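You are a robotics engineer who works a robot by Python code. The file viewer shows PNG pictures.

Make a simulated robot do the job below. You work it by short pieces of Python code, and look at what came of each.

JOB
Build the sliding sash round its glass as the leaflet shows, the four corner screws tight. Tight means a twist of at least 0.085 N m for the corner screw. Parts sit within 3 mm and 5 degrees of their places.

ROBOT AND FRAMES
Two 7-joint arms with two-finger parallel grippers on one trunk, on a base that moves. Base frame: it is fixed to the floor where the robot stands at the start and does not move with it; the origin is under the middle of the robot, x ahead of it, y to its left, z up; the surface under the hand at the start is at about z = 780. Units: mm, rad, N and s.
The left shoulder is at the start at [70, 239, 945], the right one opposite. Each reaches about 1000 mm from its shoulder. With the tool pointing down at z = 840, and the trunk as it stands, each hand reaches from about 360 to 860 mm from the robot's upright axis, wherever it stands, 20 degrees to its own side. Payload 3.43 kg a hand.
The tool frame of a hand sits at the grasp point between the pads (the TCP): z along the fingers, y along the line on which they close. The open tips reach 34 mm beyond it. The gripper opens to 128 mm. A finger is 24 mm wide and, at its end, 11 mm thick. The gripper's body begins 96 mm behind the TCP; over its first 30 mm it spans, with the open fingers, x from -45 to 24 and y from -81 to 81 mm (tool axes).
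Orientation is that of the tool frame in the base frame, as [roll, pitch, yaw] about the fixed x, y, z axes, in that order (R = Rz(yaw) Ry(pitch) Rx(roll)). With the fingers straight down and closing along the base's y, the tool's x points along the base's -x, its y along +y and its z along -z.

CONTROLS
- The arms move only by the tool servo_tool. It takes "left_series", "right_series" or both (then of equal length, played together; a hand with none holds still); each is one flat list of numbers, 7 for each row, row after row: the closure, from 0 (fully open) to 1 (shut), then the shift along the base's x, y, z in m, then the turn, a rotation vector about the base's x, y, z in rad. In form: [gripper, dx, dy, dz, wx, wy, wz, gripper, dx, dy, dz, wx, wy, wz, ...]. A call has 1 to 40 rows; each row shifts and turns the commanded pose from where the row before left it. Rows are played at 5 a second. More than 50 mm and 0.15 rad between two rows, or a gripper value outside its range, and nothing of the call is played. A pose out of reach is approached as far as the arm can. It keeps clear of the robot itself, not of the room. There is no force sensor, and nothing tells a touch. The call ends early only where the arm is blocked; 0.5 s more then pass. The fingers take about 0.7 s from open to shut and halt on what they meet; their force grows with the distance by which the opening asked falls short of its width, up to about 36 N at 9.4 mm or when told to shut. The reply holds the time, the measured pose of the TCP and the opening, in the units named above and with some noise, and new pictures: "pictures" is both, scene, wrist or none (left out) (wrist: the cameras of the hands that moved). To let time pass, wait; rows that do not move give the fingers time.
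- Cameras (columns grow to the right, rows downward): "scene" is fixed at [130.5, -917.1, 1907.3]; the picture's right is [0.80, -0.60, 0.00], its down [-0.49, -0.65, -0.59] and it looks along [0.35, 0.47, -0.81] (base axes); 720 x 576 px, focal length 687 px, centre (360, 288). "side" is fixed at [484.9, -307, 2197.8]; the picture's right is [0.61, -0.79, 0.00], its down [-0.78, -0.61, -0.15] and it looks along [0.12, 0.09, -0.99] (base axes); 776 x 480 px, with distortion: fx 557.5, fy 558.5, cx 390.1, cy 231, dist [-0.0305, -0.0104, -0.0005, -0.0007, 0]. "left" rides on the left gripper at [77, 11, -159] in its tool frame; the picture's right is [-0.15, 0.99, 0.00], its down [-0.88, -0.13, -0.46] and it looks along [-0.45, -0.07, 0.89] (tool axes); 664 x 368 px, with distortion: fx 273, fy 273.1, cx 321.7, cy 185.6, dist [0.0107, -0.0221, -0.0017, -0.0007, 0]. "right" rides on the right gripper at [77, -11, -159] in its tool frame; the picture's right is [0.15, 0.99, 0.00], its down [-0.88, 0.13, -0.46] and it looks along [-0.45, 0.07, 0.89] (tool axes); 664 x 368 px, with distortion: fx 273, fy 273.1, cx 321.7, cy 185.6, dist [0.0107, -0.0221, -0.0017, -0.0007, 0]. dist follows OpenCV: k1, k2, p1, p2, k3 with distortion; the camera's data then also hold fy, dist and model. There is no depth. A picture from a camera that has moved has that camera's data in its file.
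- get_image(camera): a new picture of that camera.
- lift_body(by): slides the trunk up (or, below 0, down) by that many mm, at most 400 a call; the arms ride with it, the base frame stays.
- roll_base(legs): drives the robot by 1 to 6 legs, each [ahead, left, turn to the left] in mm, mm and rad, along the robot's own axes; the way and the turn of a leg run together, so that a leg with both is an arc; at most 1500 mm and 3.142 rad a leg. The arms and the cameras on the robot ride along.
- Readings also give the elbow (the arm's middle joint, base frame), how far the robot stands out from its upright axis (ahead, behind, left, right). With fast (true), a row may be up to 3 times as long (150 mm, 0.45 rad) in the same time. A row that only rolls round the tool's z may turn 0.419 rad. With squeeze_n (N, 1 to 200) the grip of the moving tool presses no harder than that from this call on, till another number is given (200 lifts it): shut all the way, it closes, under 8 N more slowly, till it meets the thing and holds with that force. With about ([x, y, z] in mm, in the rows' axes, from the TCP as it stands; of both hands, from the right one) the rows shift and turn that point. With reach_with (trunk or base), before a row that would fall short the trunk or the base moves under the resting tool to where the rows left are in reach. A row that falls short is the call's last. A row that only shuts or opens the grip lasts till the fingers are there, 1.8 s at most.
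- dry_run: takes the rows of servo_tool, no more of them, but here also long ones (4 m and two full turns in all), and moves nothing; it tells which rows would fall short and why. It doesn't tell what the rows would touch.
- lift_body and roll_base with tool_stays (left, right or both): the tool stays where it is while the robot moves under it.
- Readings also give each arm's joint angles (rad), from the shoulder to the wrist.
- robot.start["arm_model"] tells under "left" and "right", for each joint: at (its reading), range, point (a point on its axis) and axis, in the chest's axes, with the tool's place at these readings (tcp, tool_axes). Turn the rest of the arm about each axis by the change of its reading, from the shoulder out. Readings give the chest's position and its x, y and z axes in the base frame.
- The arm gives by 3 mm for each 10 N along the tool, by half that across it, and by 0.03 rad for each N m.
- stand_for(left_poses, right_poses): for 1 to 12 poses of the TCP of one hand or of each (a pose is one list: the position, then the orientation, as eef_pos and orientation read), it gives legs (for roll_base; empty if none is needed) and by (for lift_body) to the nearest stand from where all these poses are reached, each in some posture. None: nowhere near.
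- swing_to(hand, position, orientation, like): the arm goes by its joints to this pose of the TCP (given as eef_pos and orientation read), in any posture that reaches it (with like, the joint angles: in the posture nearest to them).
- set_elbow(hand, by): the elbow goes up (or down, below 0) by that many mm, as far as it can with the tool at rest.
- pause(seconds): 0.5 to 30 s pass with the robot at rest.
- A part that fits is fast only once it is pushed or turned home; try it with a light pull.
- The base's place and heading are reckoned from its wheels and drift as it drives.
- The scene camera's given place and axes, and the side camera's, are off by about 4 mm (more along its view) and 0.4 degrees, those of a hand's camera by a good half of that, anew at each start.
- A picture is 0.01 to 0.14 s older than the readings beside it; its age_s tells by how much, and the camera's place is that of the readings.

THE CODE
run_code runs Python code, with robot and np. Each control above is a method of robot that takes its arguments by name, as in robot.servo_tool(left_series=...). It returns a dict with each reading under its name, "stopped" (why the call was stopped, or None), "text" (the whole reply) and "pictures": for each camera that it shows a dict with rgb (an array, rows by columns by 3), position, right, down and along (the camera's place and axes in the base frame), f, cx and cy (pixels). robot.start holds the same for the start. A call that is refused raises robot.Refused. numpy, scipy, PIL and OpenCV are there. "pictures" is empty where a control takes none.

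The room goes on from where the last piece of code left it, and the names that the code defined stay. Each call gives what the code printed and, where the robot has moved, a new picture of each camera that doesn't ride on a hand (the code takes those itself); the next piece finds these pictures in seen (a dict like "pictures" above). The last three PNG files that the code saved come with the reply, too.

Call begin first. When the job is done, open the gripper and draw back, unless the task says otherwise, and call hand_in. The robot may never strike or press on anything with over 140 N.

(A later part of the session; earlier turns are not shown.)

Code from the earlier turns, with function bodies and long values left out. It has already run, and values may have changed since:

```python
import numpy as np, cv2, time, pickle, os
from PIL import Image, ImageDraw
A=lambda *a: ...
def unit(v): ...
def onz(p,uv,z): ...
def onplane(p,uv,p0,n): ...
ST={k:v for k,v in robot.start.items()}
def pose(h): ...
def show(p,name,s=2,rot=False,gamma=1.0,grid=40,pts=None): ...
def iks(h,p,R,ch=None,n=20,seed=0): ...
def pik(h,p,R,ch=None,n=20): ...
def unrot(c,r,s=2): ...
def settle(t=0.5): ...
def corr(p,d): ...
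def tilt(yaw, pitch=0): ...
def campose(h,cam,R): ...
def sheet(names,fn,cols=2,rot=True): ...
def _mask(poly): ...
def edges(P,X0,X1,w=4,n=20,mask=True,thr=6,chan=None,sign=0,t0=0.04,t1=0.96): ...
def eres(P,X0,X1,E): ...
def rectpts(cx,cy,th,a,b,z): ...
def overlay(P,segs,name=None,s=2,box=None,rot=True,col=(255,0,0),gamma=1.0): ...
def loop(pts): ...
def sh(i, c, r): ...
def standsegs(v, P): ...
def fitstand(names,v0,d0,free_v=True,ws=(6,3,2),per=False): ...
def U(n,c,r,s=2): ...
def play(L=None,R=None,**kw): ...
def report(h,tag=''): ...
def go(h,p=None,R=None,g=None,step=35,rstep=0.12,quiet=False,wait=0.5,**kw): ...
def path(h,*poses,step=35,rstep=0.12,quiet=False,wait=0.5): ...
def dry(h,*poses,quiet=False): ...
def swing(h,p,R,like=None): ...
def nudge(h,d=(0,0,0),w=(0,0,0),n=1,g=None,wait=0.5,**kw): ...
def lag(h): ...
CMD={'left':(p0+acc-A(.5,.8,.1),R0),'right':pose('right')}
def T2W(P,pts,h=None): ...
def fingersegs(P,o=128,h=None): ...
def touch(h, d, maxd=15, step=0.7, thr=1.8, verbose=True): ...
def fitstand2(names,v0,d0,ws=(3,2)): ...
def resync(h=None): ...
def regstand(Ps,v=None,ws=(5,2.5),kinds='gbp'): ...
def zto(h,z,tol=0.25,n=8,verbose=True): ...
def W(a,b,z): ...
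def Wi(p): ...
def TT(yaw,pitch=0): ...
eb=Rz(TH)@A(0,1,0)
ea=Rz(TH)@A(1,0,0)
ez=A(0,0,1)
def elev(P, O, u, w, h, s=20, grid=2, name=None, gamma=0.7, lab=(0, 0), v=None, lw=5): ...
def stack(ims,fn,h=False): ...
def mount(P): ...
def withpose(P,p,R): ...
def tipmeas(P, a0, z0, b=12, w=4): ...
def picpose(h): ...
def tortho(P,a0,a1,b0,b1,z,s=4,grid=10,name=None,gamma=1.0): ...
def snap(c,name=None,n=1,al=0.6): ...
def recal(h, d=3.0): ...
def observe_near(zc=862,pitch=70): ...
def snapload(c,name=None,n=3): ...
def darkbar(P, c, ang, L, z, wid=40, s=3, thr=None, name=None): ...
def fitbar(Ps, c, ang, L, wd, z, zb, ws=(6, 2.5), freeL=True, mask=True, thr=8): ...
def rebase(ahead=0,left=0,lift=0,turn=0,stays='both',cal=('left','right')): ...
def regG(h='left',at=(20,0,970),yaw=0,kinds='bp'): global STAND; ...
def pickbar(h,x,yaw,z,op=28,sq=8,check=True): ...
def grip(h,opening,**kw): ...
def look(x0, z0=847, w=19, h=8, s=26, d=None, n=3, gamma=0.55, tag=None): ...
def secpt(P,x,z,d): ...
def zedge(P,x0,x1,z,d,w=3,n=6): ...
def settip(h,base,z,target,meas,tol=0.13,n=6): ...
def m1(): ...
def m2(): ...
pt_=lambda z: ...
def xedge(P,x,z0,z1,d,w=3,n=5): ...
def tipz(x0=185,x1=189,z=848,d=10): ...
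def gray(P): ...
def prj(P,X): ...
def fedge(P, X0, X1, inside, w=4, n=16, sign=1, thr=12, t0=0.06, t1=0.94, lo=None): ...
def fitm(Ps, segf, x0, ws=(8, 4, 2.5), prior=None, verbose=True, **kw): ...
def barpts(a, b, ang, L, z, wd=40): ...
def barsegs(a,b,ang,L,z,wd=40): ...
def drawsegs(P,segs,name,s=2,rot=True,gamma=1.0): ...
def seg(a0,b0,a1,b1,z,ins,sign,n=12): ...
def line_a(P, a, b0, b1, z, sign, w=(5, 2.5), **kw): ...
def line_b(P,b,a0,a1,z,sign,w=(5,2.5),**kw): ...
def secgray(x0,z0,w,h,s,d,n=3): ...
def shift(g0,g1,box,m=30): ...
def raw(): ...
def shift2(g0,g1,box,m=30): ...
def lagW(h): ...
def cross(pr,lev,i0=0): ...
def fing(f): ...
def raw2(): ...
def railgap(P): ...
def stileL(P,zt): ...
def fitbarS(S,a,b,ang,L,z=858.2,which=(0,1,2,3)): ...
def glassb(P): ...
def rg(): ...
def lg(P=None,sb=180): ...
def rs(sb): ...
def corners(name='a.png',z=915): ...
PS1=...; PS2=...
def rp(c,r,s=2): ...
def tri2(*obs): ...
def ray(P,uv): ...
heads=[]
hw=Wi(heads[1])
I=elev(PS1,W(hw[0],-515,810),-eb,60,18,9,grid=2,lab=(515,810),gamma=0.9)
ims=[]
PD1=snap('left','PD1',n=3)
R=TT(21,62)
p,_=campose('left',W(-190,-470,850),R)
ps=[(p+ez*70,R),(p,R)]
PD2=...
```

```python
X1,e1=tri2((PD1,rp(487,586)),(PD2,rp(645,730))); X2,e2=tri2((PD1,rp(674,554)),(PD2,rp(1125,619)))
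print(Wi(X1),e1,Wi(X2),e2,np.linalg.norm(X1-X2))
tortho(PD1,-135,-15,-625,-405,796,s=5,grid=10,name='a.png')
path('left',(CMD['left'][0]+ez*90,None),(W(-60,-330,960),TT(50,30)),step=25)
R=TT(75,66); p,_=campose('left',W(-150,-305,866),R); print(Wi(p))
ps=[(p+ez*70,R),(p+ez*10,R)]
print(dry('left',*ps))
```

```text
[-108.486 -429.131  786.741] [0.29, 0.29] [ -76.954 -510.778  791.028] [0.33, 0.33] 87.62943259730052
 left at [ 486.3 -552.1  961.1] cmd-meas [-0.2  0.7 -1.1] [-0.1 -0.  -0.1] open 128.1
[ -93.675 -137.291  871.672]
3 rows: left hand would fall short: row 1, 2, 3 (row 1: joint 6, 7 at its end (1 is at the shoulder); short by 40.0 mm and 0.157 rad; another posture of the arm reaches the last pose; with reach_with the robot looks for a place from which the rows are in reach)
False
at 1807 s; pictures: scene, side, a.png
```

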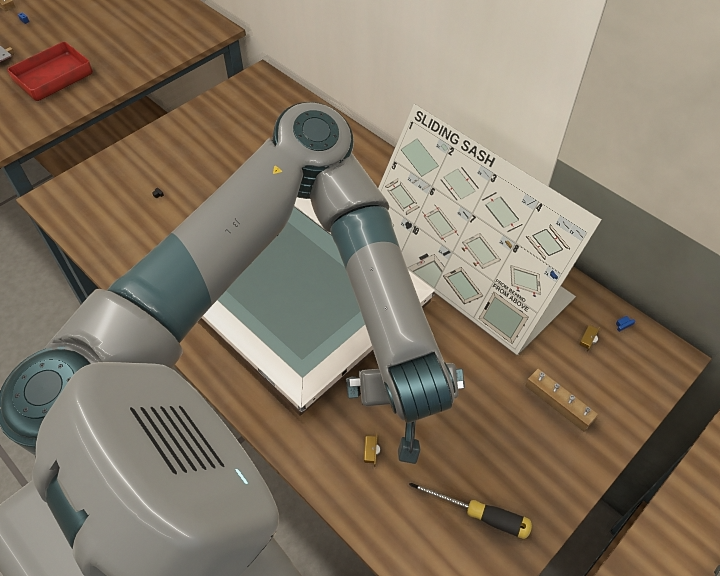

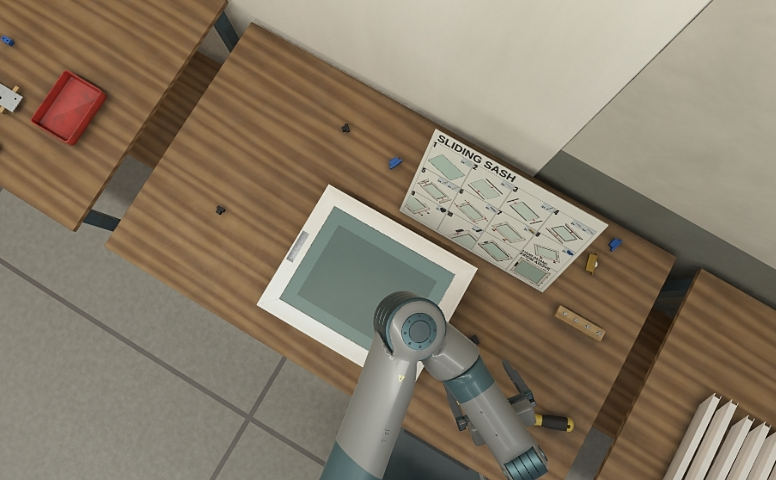

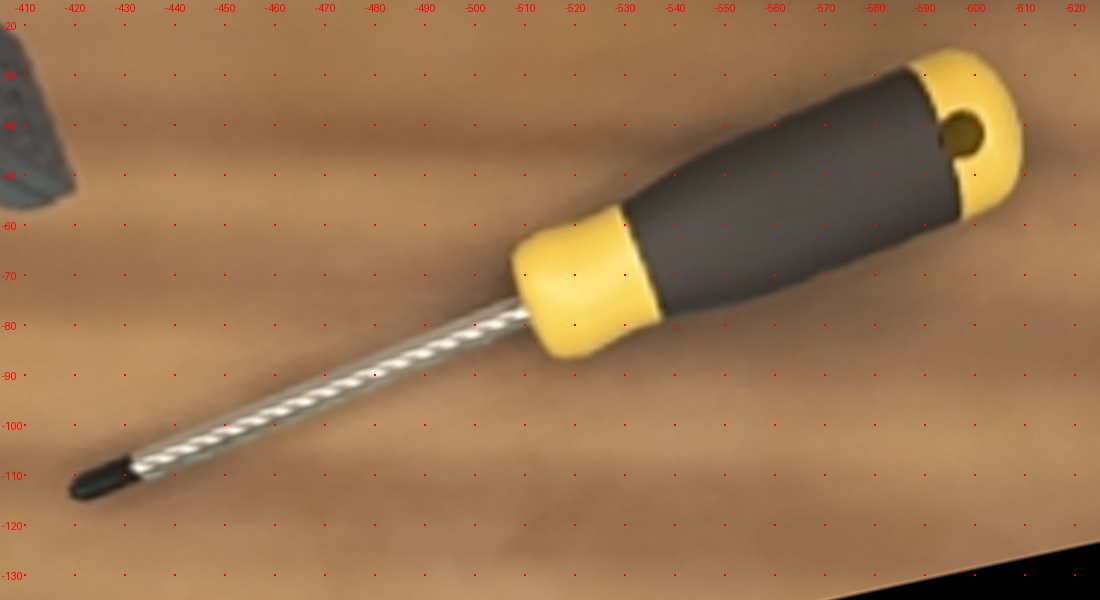

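```python
path('left',(W(-60,-250,1000),TT(0)),(W(-40,-120,1020),TT(0)),step=30)
GP=A(-5.5,0,28.5)
Rp=TT(90,-35); Ri=TT(90,55)
hc=heads[3]-ez*2.0
pp=hc-Rp@GP; print(Wi(pp))
pi_far=W(143,-255,849)-Ri@GP; pi_near=W(-141,-255,849)-Ri@GP
print(Wi(pi_far),Wi(CMD['right'][0]))
print(dry('right',(W(60,-620,1000),TT(60,-10)),(pp+ez*80,Rp),(pp,Rp),(pp+ez*90,Rp),(W(100,-400,960),TT(90,20)),(pi_far+ez*30,Ri),(pi_far,Ri)))
print(dry('right',(W(60,-620,1000),TT(60,-10)),(pp+ez*80,Rp),(W(0,-400,960),TT(90,20)),(pi_near+ez*30,Ri),(pi_near,Ri)))
```

```text
left at [ 477.2 -339.1 1020. ] cmd-meas [ 0.5 -1.5 -0. ] [-0.  -0.1  0. ] open 128.1
[ 186.109 -540.63   850.089]
[ 143.    -281.501  860.842] [ -91.755 -841.8   1061.991]
13 rows: every row is in reach
True
11 rows: every row is in reach
True
at 1811 s; pictures: scene, side
```

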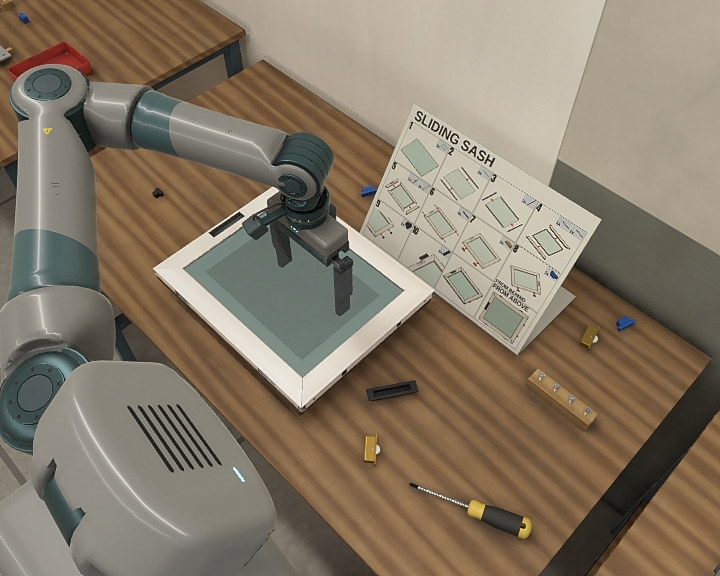

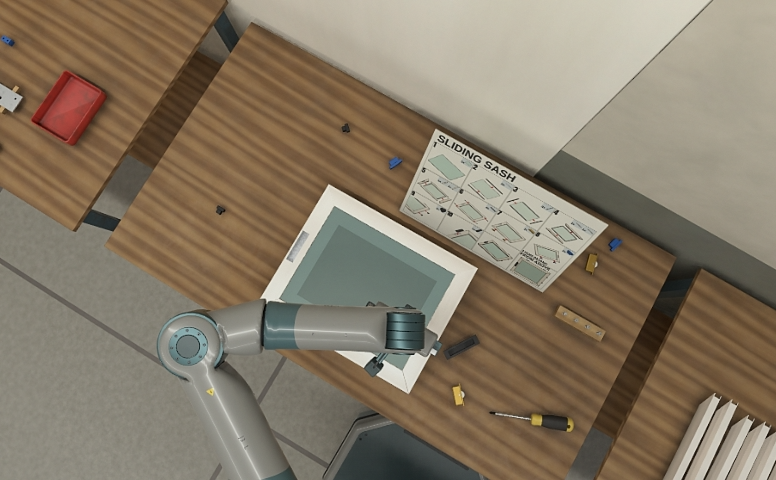

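```python
grip('right',20)
path('right',(W(60,-620,1000),TT(60,-10)),(pp+ez*80,Rp),(pp+ez*25,Rp),step=30)
Q=snap('right','r',n=3); show(Q,'r.png',rot=True)
R=TT(0,65); p,_=campose('left',W(-75,-545,858),R)
ps=[(W(-60,-420,1000),TT(0,30)),(p+ez*50-ea*70,R),(p-ea*30+ez*10,R),(p,R)]
if dry('left',*ps):
    path('left',*ps,step=25)
    P=snap('left','l',n=3); show(P,'l.png',rot=True)
```

```text
right opening 20.0
 right at [ 759.2 -727.1  874.8] cmd-meas [-1.  -0.   0.3] [-0.   0.1 -0.1] open 20.0
7 rows: every row is in reach
 left at [ 675.7 -752.8  860.1] cmd-meas [ 0.8 -0.9  0.5] [-0.4 -0.1  0.2] open 128.1
at 1825 s; pictures: scene, side, r.png, l.png
```

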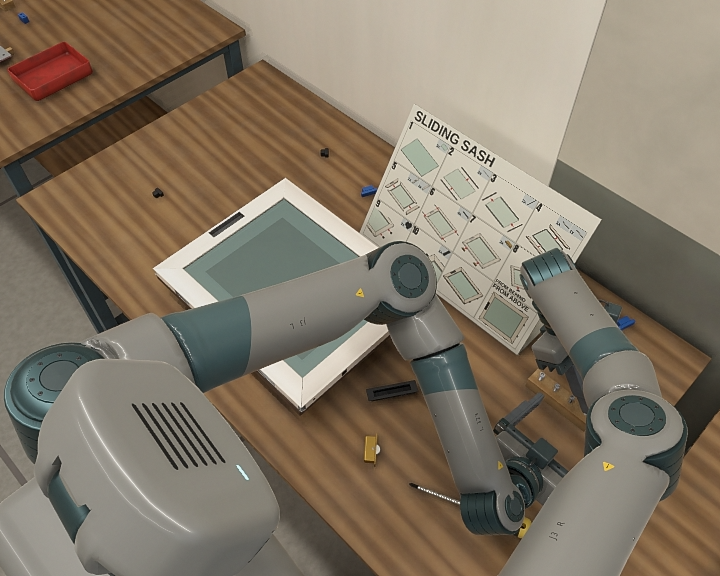

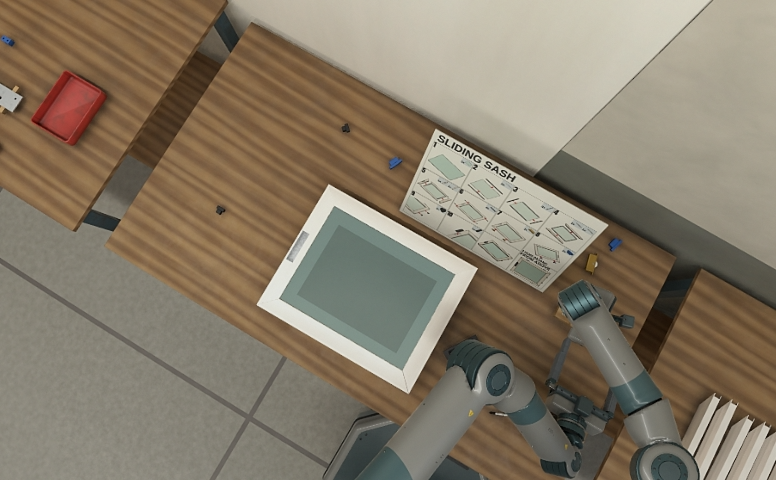

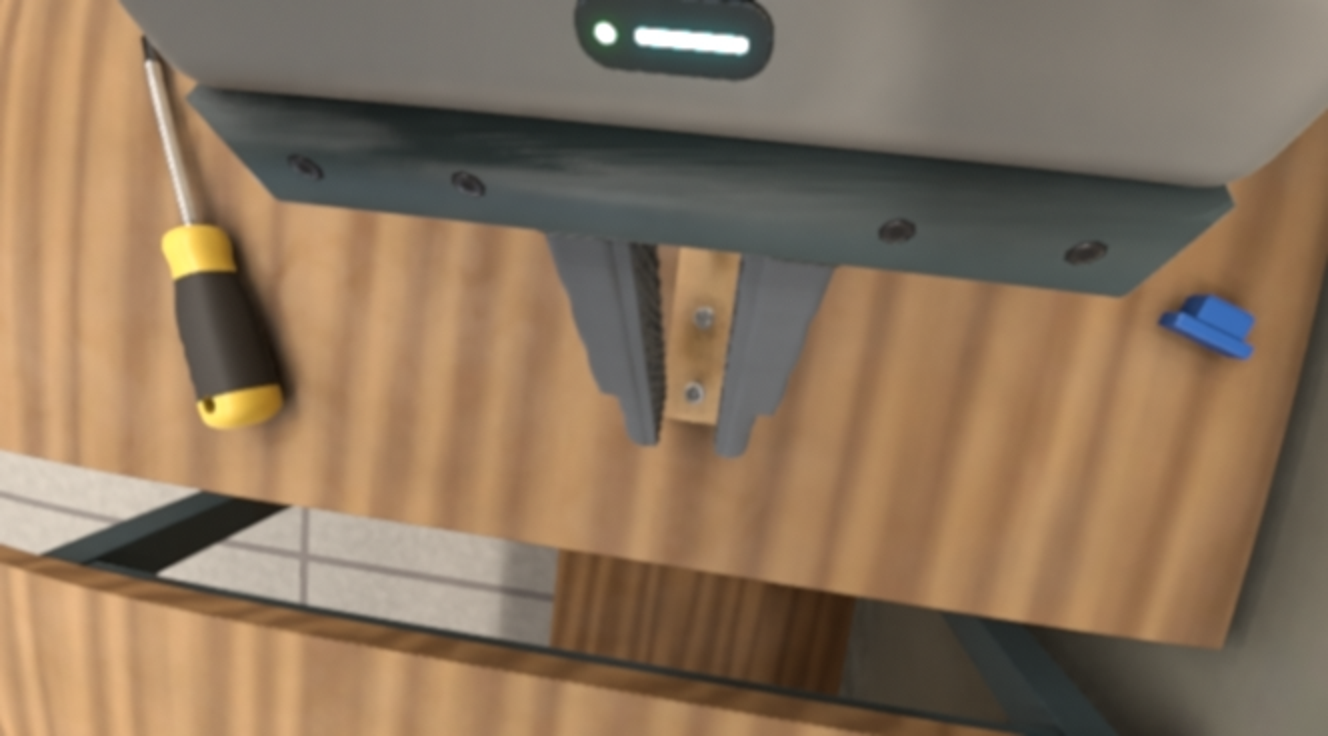

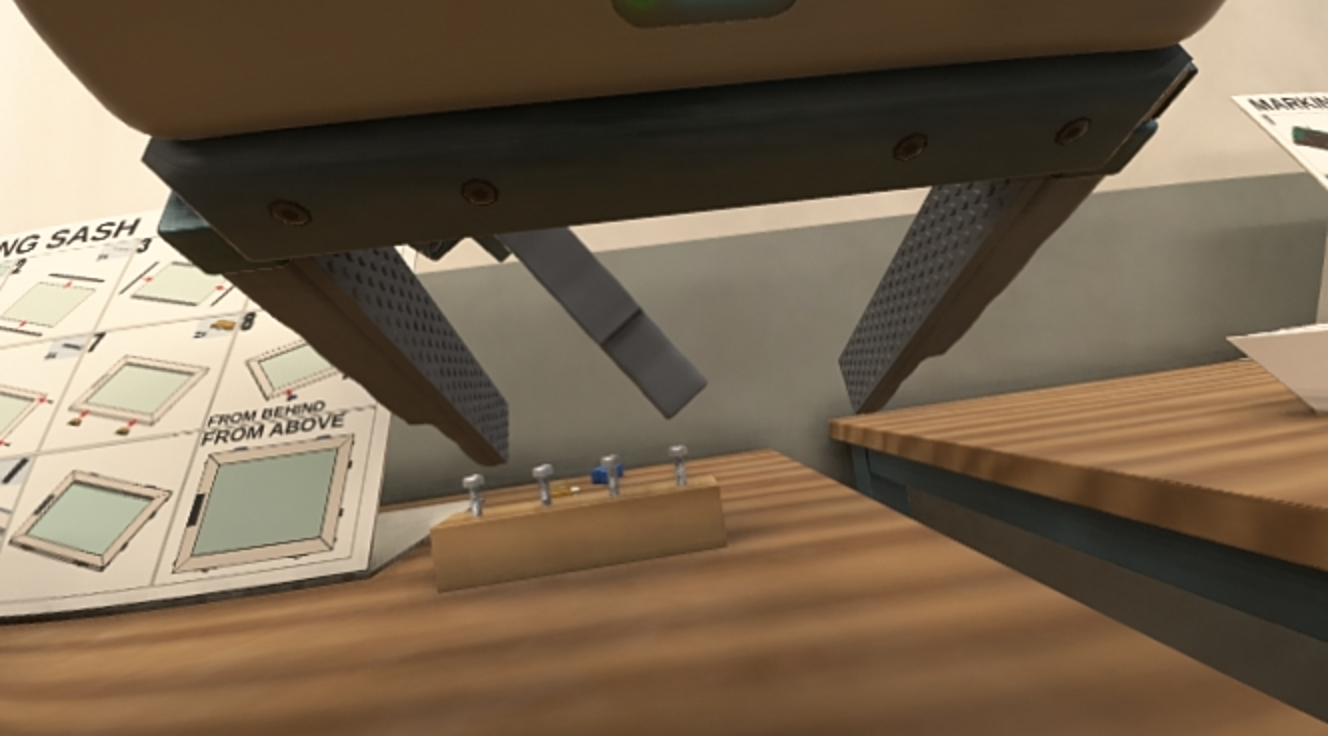

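```python
go('right',pp+ez*10,Rp,step=8)
def pickviews(hd):
    w=Wi(hd); P=snap('left','l',n=3); Q=snap('right','r',n=3)
    I1=elev(P,W(w[0],w[1],830),-eb,22,20,14,grid=2,lab=(-round(w[1]),830),gamma=0.8)
    I2=tortho(Q,w[0]-22,w[0]+22,w[1]-20,w[1]+20,w[2],s=14,grid=4)
    I1=Image.fromarray(np.array(I1)); I2=I2.rotate(90,expand=True)
    C=Image.new('RGB',(I1.width+I2.width,max(I1.height,I2.height))); C.paste(I1,(0,0)); C.paste(I2,(I1.width,0)); C.save('a.png')
    return P,Q
P,Q=pickviews(heads[3])
```

```text
right at [ 757.7 -726.4  860.9] cmd-meas [ 0.5 -0.7 -0.8] [-0.2 -0.  -0.1] open 20.0
at 1827 s; pictures: scene, side, a.png
```

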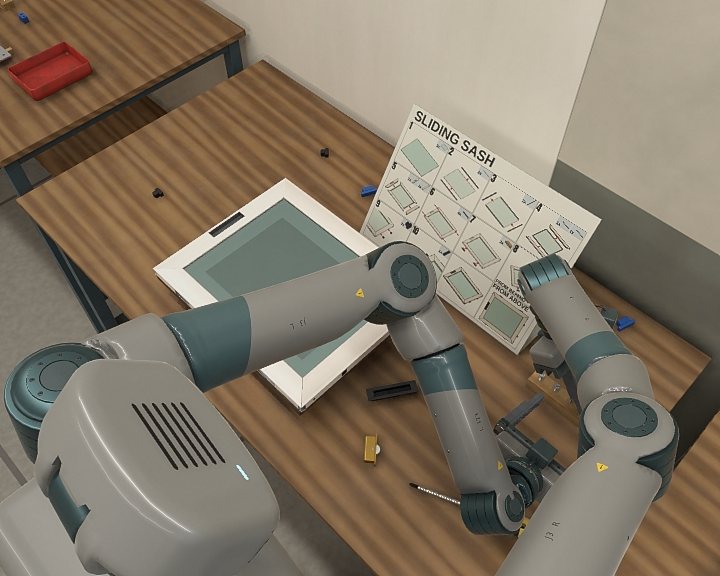

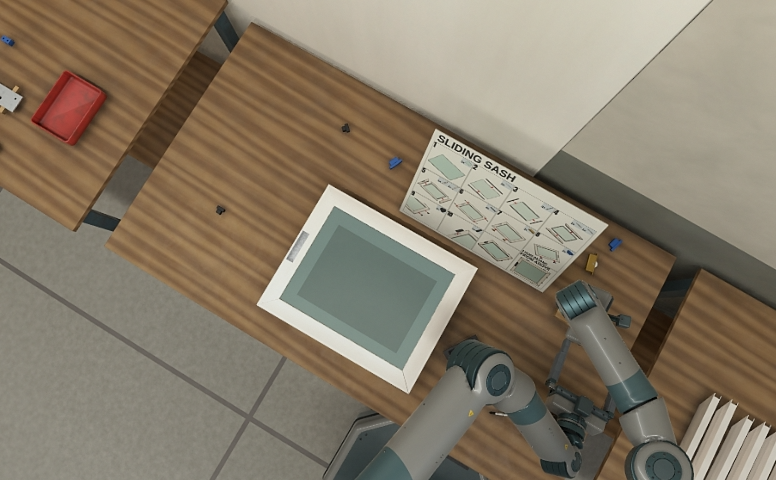

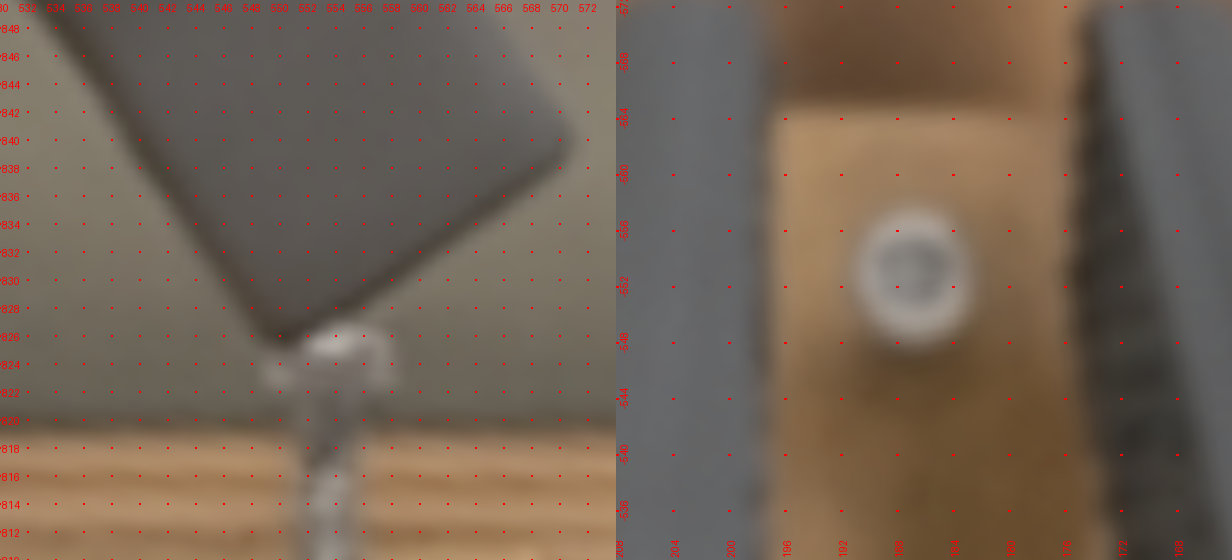

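```python
import inspect
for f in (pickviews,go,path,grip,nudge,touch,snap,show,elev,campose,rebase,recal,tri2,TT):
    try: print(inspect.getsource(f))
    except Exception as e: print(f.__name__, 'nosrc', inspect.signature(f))
print(pose('right'), pose('left'))
print(Wi(CMD['right'][0]), Wi(CMD['left'][0]))
pickviews(heads[3])
```

```text
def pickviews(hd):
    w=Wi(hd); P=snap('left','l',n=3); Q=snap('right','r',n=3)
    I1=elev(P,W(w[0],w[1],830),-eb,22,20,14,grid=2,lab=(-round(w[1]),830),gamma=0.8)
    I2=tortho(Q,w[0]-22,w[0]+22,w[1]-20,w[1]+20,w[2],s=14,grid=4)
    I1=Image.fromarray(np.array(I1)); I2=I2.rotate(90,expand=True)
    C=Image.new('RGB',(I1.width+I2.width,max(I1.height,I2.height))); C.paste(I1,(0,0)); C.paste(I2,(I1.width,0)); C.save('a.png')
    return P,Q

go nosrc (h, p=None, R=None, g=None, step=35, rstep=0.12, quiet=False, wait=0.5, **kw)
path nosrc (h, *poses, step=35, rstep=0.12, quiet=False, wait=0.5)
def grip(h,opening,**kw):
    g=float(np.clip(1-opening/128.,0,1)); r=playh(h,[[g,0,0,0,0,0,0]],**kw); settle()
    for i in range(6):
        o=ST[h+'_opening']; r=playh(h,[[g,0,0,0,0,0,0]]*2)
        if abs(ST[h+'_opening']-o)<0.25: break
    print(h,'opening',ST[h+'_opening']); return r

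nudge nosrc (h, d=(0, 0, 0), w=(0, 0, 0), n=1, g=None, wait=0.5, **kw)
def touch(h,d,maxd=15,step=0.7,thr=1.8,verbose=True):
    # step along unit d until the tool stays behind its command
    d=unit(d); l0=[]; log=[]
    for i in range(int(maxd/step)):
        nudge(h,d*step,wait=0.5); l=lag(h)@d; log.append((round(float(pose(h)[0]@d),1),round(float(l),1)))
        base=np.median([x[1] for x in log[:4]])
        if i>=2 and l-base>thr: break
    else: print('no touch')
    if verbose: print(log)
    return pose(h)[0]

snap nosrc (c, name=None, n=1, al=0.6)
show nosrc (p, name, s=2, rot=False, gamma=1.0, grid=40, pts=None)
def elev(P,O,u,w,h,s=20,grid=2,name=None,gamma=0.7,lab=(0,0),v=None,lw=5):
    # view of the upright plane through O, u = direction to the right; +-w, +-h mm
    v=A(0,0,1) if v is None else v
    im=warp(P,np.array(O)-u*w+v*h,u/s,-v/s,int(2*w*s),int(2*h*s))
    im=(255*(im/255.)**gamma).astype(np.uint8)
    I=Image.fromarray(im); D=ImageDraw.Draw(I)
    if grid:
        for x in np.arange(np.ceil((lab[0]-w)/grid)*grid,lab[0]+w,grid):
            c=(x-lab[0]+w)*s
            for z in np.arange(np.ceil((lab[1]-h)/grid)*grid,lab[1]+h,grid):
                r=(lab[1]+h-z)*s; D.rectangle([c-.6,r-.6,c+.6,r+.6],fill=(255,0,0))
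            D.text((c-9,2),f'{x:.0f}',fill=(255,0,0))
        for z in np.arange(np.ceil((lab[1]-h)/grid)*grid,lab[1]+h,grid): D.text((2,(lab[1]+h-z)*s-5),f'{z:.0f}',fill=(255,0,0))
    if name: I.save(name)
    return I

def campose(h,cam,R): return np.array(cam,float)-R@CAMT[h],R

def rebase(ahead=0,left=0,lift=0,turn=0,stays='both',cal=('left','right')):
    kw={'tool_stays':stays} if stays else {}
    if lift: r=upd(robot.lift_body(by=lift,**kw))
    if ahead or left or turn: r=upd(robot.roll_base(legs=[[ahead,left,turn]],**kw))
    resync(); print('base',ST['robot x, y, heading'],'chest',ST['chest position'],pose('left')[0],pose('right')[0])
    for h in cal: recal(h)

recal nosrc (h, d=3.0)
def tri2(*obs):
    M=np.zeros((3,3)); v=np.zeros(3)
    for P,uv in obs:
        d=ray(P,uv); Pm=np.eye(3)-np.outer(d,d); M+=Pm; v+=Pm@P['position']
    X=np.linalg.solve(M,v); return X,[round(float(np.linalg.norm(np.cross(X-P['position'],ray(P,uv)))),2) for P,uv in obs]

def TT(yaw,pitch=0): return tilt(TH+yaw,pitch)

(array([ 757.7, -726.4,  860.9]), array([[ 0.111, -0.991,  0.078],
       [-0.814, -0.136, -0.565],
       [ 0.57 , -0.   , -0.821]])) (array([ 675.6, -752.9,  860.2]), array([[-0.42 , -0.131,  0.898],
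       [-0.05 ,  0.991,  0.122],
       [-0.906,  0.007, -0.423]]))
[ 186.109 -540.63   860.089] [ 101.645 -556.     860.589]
at 1827 s; pictures: a.png
```

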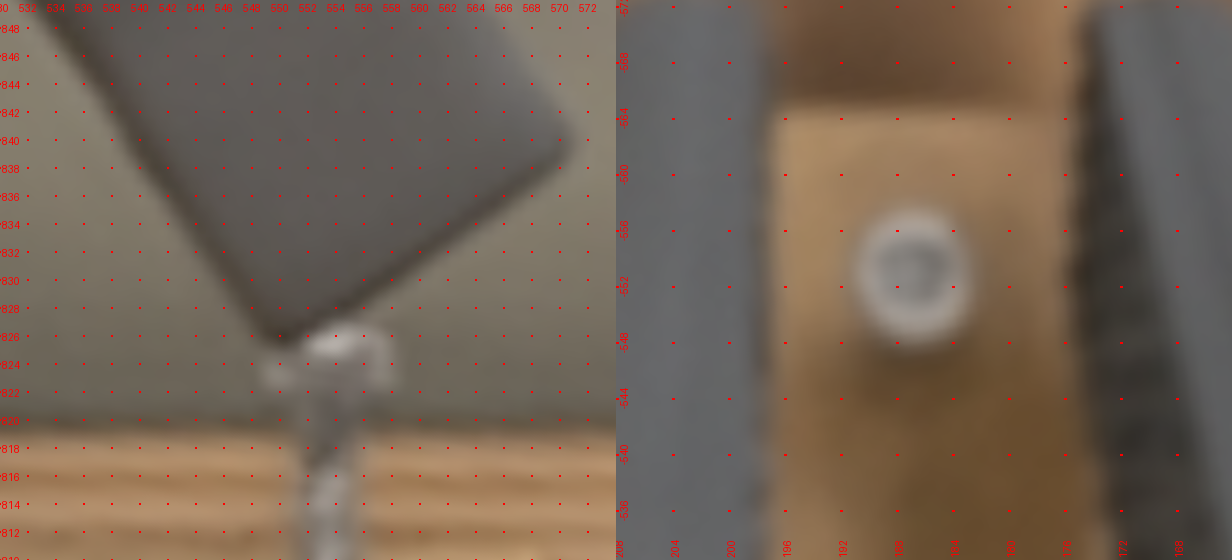

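```python
go('right',pp+ez*0.5-eb*0.5,Rp,step=6)
print(Wi(pose('right')[0]), lagW('right'))
P,Q=pickviews(heads[3])
```

```text
right at [ 756.9 -727.2  850. ] cmd-meas [ 1.3 -0.4  0.6] [-0.3 -0.  -0. ] open 20.0
[ 184.842 -540.54   850.   ] [ 1.3 -0.6  0.6]
at 1828 s; pictures: scene, side, a.png
```

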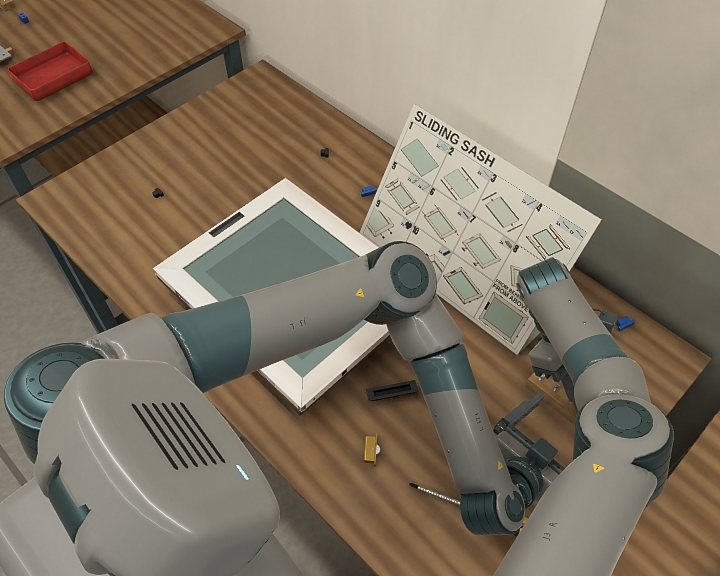

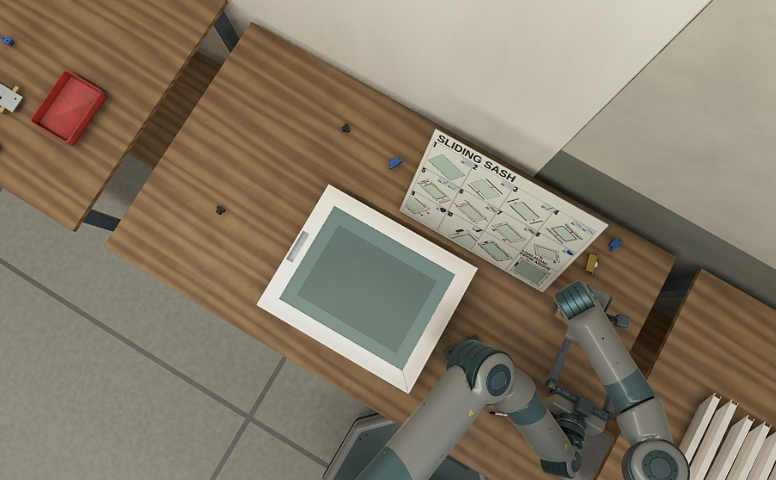

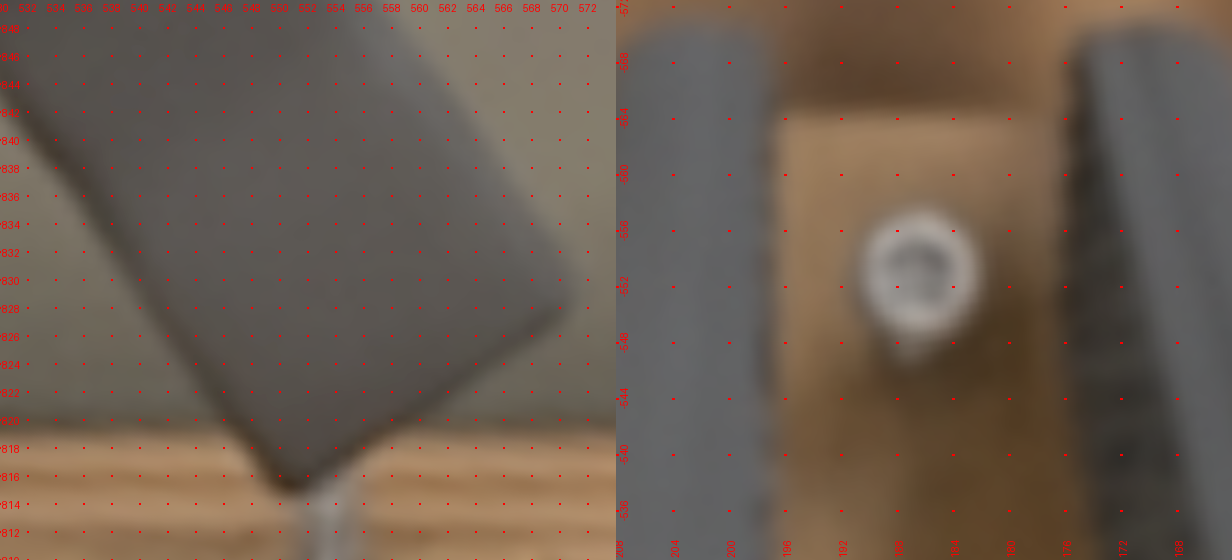

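```python
grip('right',12)
grip('right',0,squeeze_n=25)
print(lagW('right'))
P,Q=pickviews(heads[3]); Image.open('a.png').save('b.png')
for i in range(3):
    nudge('right',ez*4); print(lagW('right'), ST['right_opening'])
P,Q=pickviews(heads[3]+ez*12)
```

```text
right opening 11.9
right opening 8.0
[ 1.2 -0.4  0.3]
[ 0.2 -0.6  0.1] 8.0
[ 0.4 -0.2  0.3] 8.0
[-0.3 -1.6 -0.5] 8.0
at 1835 s; pictures: scene, side, b.png, a.png
```

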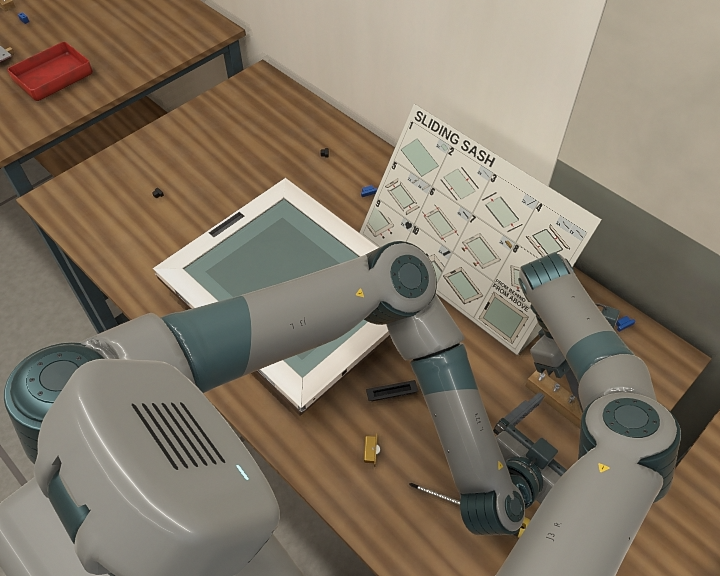

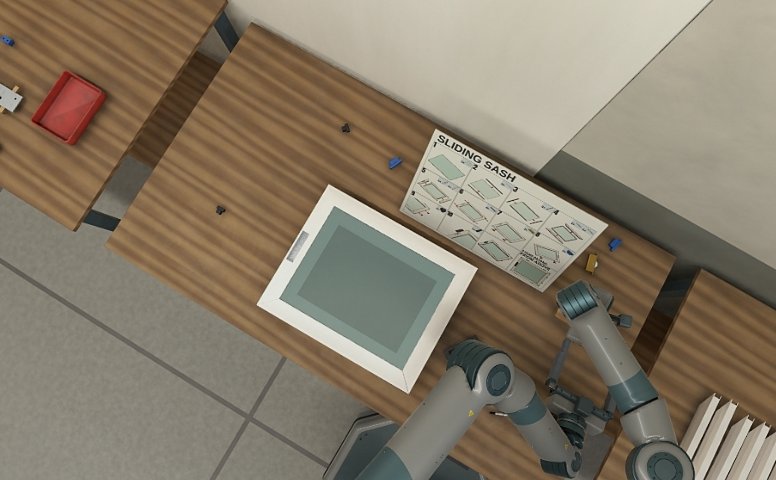

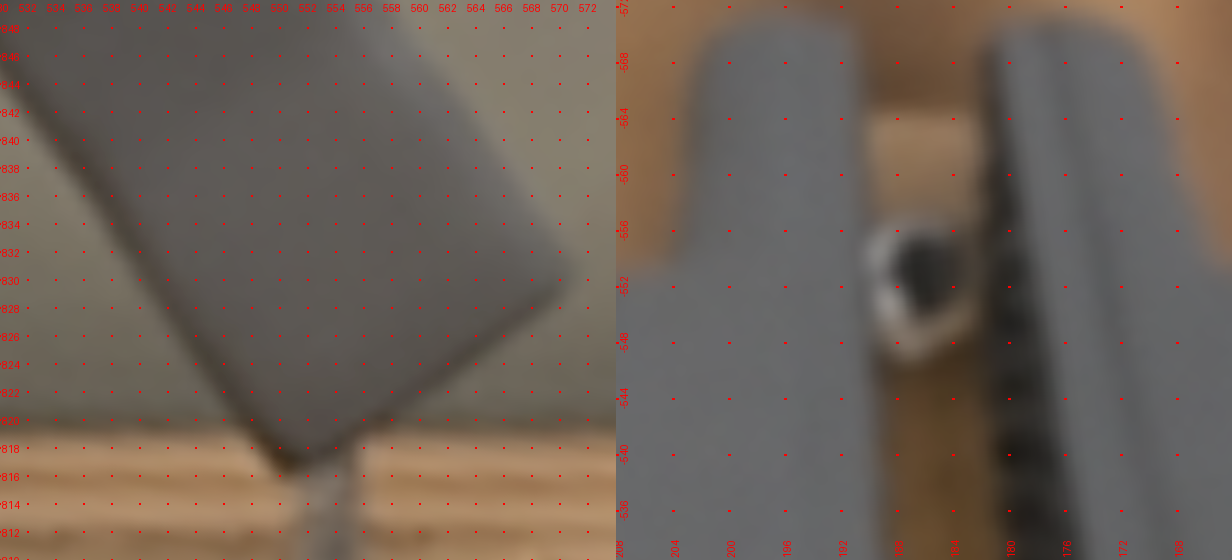

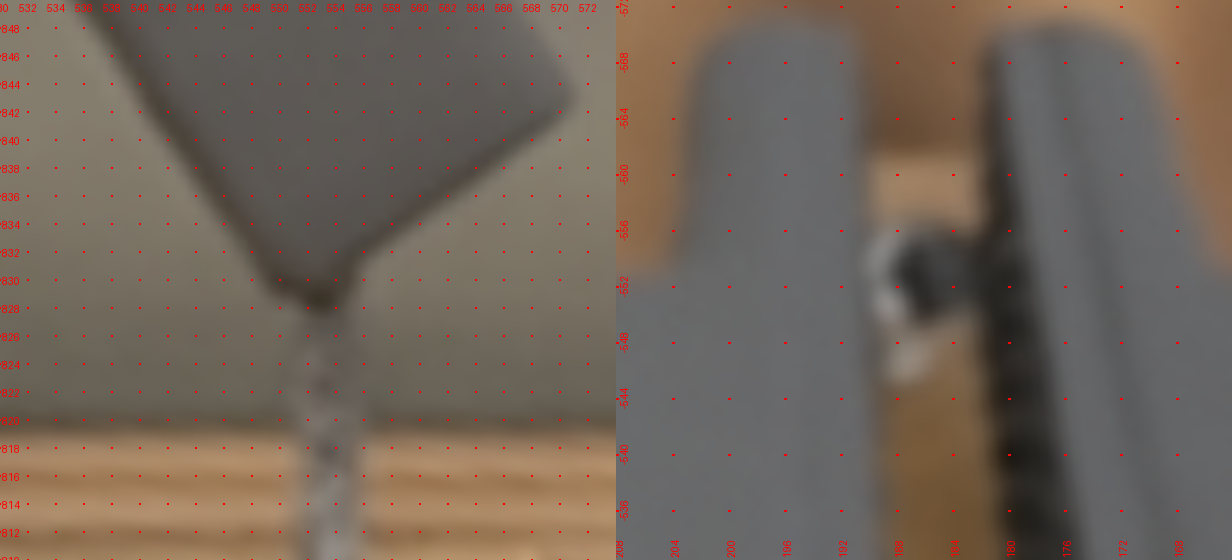

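```python
go('right',CMD['right'][0]+ez*30,Rp,step=6)
P=snap('left','l',n=3); Q=snap('right','r',n=3)
w=Wi(heads[3]); 
I1=elev(P,W(w[0],w[1],840),-eb,30,45,9,grid=5,lab=(-round(w[1]),840),gamma=0.8); I1.save('a.png')
show(P,'b.png',rot=True); show(Q,'c.png',rot=True)
```

```text
right at [ 757.9 -727.5  893.8] cmd-meas [ 0.3 -0.1 -1.2] [-0.1 -0.1 -0.1] open 8.0
at 1837 s; pictures: scene, side, a.png, b.png, c.png
```

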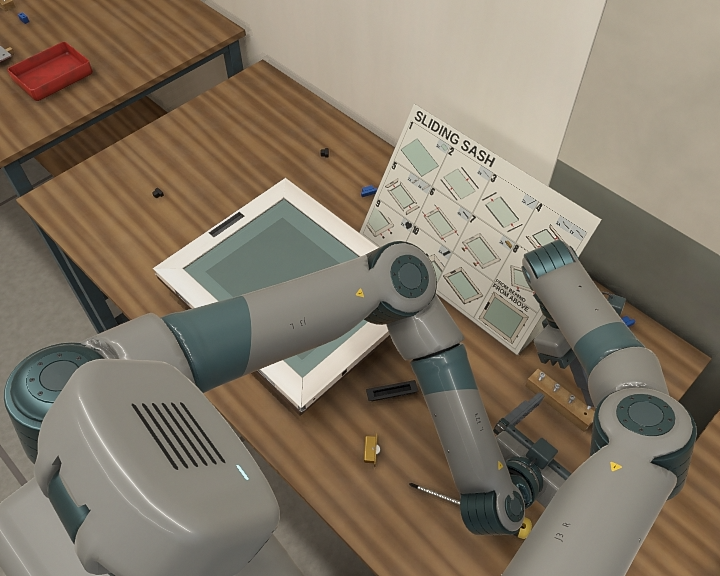

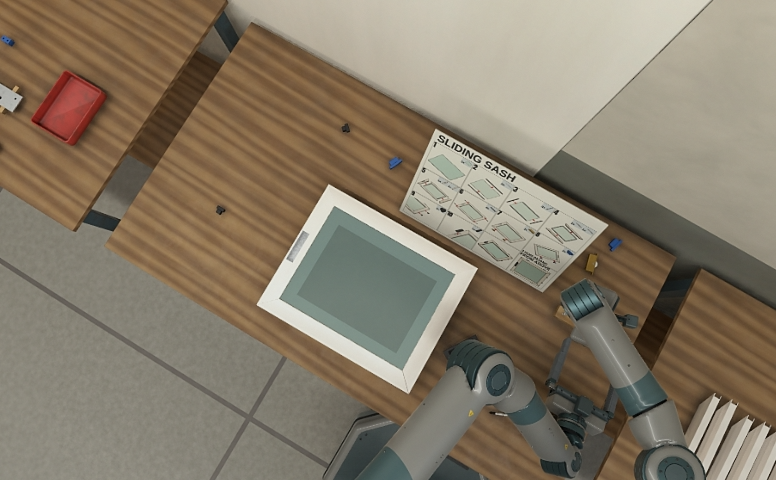

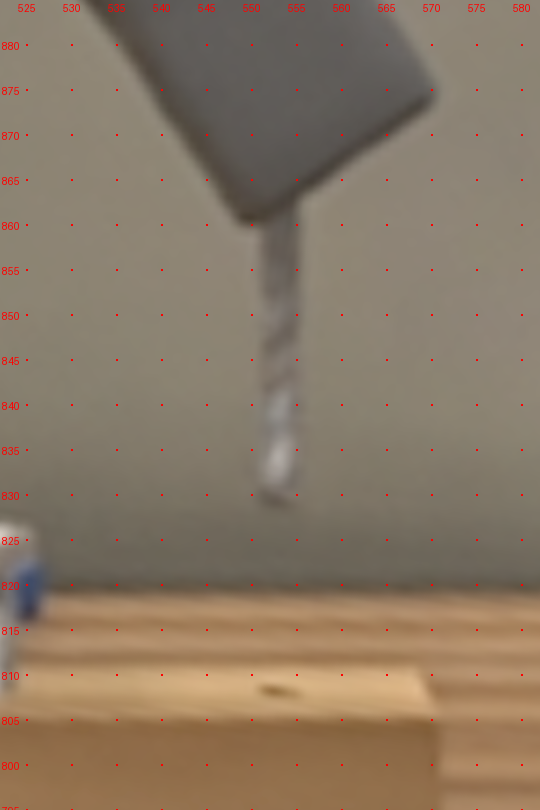

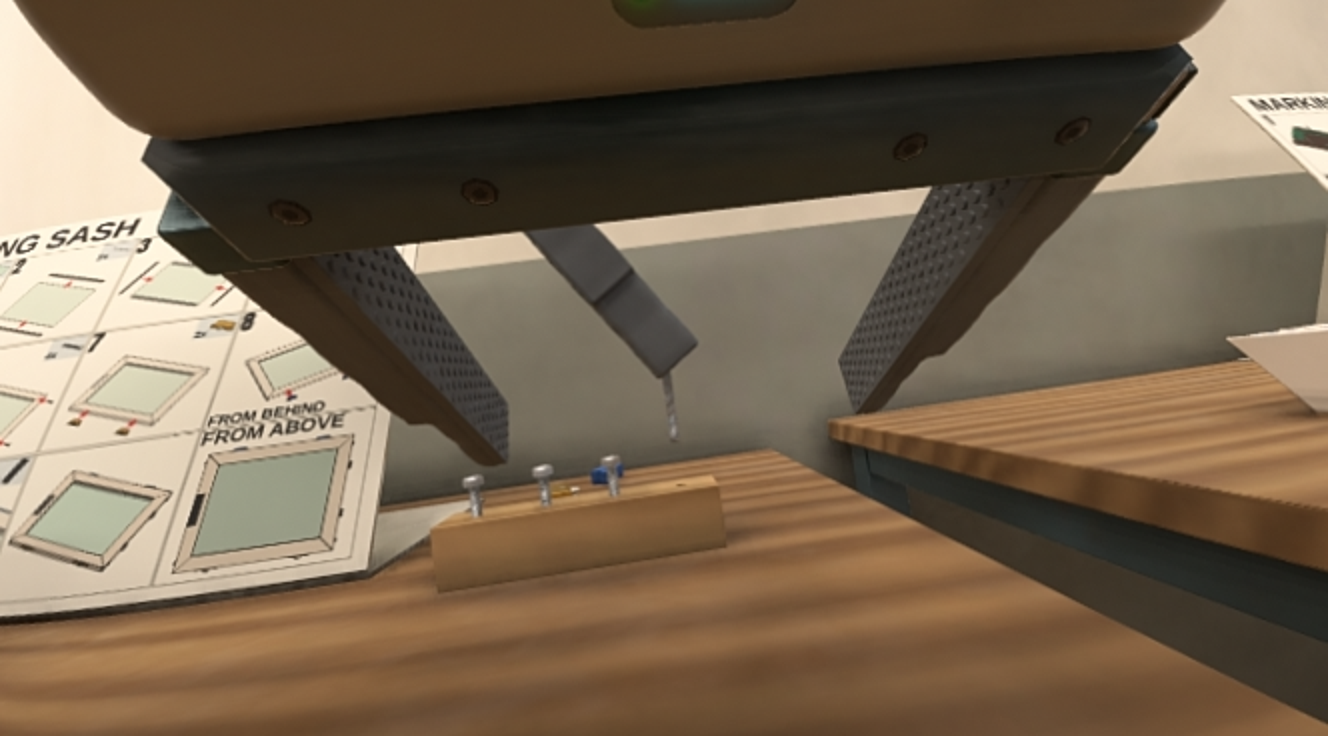

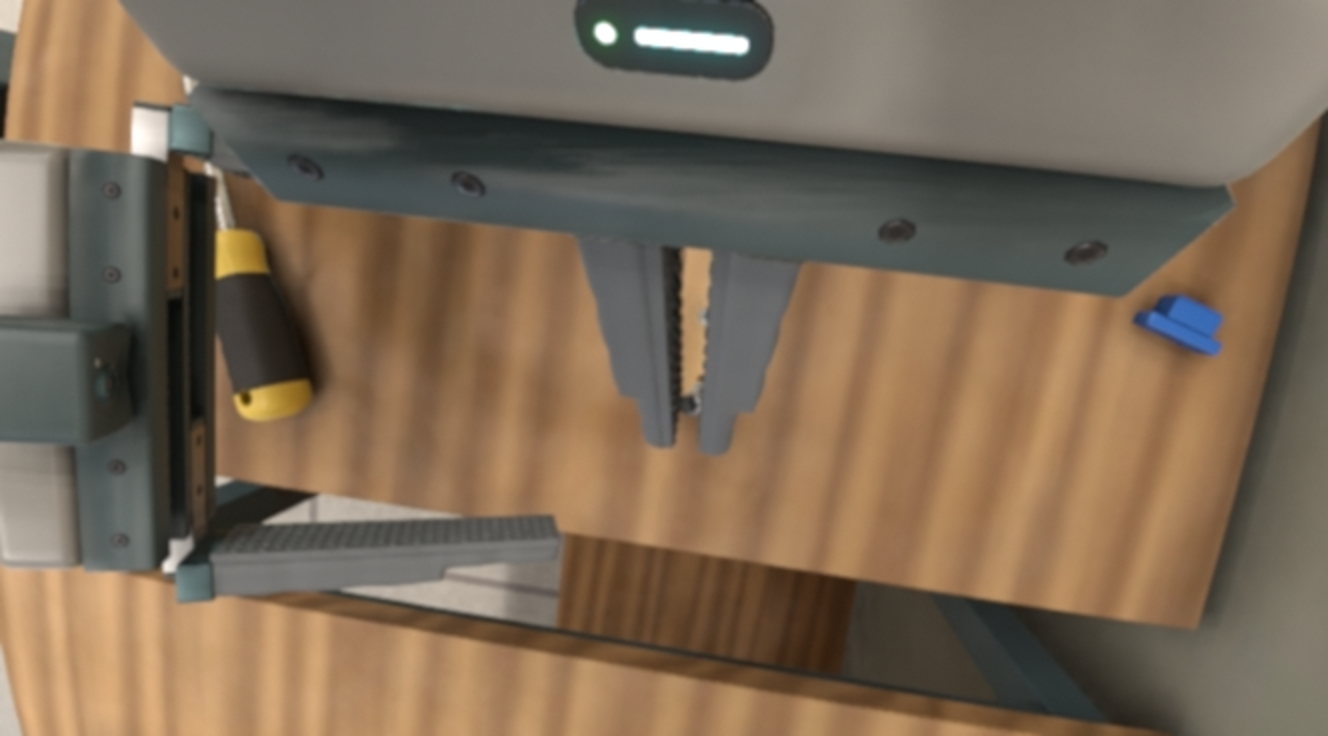

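```python
def hboxes(h,o):
    s=1 if h=='left' else -1
    B=[((-45,24),(-81,81),(-126,-96)),((-50,42),(-86,86),(-200,-126)),((30,105),(s*11-30,s*11+30),(-190,-140)),((-45,45),(-45,45),(-280,-200))]
    for q in (1,-1):
        B.append(((-12,12),tuple(sorted((q*o/2,q*(o/2+11)))),(5,34)))
        B.append(((-14,14),tuple(sorted((q*o/2,q*(o/2+24)))),(-96,5)))
    return np.array(B,float)
def bpts(B,d=8):
    out=[]
    for b in B:
        g=[np.linspace(lo,hi,max(2,int((hi-lo)/d)+1)) for lo,hi in b]
        X=np.stack(np.meshgrid(*g,indexing='ij'),-1).reshape(-1,3)
        m=np.zeros(len(X),bool)
        for k in range(3): m|=(X[:,k]==b[k][0])|(X[:,k]==b[k][1])
        out.append(X[m])
    return np.vstack(out)
def bdist(X,B):
    return min(np.linalg.norm(np.maximum(0,np.maximum(b[:,0]-X,X-b[:,1])),axis=1).min() for b in B)
RW=np.stack([ea,eb,ez],1)
def toW(X): return (X-W(0,0,0))@RW
def hh(L,Rr,ol=0,orr=8):
    X=bpts(hboxes('left',ol))@L[1].T+L[0]
    return round(bdist((X-Rr[0])@Rr[1],hboxes('right',orr)),1)
BLOCK=np.array([((168,204),(-570,-438),(780,827))],float)
def env(h,PR,o=0):
    X=toW(bpts(hboxes(h,o))@PR[1].T+PR[0])
    d={'table':(X[:,2]-780.2).min(),'sash':bdist(X,np.array([((-172,173),(-212,209),(780,858.2))],float)),'block':bdist(X,BLOCK)}
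    n=unit(A(-66,0,40)); m=(X[:,1]<35)&(X[:,1]>-400)&(X[:,2]<1060)
    d['leaf']=((X[m]-A(207,0,785))@n).min() if m.any() else 999
    return {k:round(float(v)) for k,v in d.items()}
Ri=TT(90,55)
def screwpose(tip,R,GPt=GP,Ls=38.3):
    s=R@A(-np.sin(np.radians(35)),0,np.cos(np.radians(35)))
    return np.array(tip)-s*Ls-R@GPt,R
R1=screwpose(W(143,-212,849),Ri); R2=screwpose(W(143,-182,849),Ri)
print(Wi(R1[0]),env('right',R1,8),env('right',R2,8))
for cam,yaw,pit in [(W(-70,-300,895),25,72),(W(-70,-300,895),30,72),(W(-60,-310,890),32,75),(W(-60,-330,890),35,75)]:
    L=campose('left',cam,TT(yaw,pit)); print(Wi(cam),yaw,pit,Wi(L[0]).round(),hh(L,R1),hh(L,R2),env('left',L))
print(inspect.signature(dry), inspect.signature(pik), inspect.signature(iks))
print(ST.keys())
```

```text
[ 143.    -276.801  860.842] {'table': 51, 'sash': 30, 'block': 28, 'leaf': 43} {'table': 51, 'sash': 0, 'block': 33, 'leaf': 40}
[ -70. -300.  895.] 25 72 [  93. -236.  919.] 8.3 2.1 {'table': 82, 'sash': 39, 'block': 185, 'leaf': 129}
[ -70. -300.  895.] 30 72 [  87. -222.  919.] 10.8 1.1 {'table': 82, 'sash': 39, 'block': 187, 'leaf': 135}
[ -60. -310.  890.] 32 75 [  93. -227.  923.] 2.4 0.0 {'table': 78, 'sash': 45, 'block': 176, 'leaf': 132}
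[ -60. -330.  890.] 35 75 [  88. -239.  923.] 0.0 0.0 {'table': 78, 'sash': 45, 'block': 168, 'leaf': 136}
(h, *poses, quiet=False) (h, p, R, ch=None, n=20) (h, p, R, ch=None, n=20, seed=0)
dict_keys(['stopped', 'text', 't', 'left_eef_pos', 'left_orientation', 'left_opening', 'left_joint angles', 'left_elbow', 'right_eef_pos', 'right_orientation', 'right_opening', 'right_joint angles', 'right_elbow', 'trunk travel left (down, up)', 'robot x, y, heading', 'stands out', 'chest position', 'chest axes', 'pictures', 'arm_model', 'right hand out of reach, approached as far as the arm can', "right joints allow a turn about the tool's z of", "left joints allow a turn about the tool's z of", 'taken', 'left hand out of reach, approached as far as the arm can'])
at 1837 s; pictures: none, as the robot has not moved
```

```python
for cam,yaw,pit in [(W(-90,-300,895),25,72),(W(-90,-280,895),25,72),(W(-80,-270,895),20,72),(W(-100,-310,890),30,72),(W(-80,-260,895),25,72)]:
    L=campose('left',cam,TT(yaw,pit)); print(Wi(cam),yaw,pit,Wi(L[0]).round(),hh(L,R1),hh(L,R2),env('left',L),[ (np.round(q,2)) for q in iks('left',*L)[:1]])
```

```text
[ -90. -300.  895.] 25 72 [  73. -236.  919.] 25.3 19.8 {'table': 82, 'sash': 39, 'block': 200, 'leaf': 146} [array([ 0.17,  0.19, -0.59,  2.15,  2.35,  1.45, -2.26])]
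[ -90. -280.  895.] 25 72 [  73. -216.  919.] 34.8 23.0 {'table': 82, 'sash': 37, 'block': 209, 'leaf': 146} [array([ 0.16,  0.23, -0.57,  2.17,  2.39,  1.44, -2.25])]
[ -80. -270.  895.] 20 72 [  88. -220.  919.] 29.6 17.4 {'table': 82, 'sash': 27, 'block': 206, 'leaf': 133} [array([ 0.19,  0.29, -0.58,  2.16, -0.66, -1.4 ,  0.9 ])]
[-100. -310.  890.] 30 72 [  57. -232.  914.] 30.5 26.5 {'table': 77, 'sash': 34, 'block': 202, 'leaf': 158} [array([ 0.12,  0.12, -0.56,  2.15,  2.24,  1.46, -2.26])]
[ -80. -260.  895.] 25 72 [  83. -196.  919.] 34.0 22.3 {'table': 82, 'sash': 17, 'block': 213, 'leaf': 138} [array([ 0.2 ,  0.31, -0.58,  2.16, -0.69, -1.46,  0.95])]
at 1837 s; pictures: none, as the robot has not moved
```

```python
print(ST['left_joint angles'])
go('right',CMD['right'][0]+ez*25,Rp,step=15)
go('left',CMD['left'][0]-ea*90+ez*60,None)
grip('left',0)
L=campose('left',W(20,-420,960),TT(60,50)); print(Wi(L[0]),env('left',L),hh(L,CMD['right']))
mid=(W(0,-400,960),TT(30,58))
print(hh(mid,CMD['right']),dry('left',mid,L))
```

```text
[1.389, -0.122, -2.19, 1.679, 0.278, -1.635, 2.227]
 right at [ 758.7 -728.1  918.7] cmd-meas [-0.5  0.5 -1.1] [-0.1 -0.1 -0.1] open 8.0
 left at [ 586.1 -764.6  920.2] cmd-meas [ 1.2 -1.1  0.4] [0.1 0.3 0. ] open 128.1
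left opening 0.2
[ 115.174 -277.154  916.782] {'table': 106, 'sash': 52, 'block': 143, 'leaf': 115} 0.0
4 rows: every row is in reach
82.3 True
at 1842 s; pictures: scene, side
```

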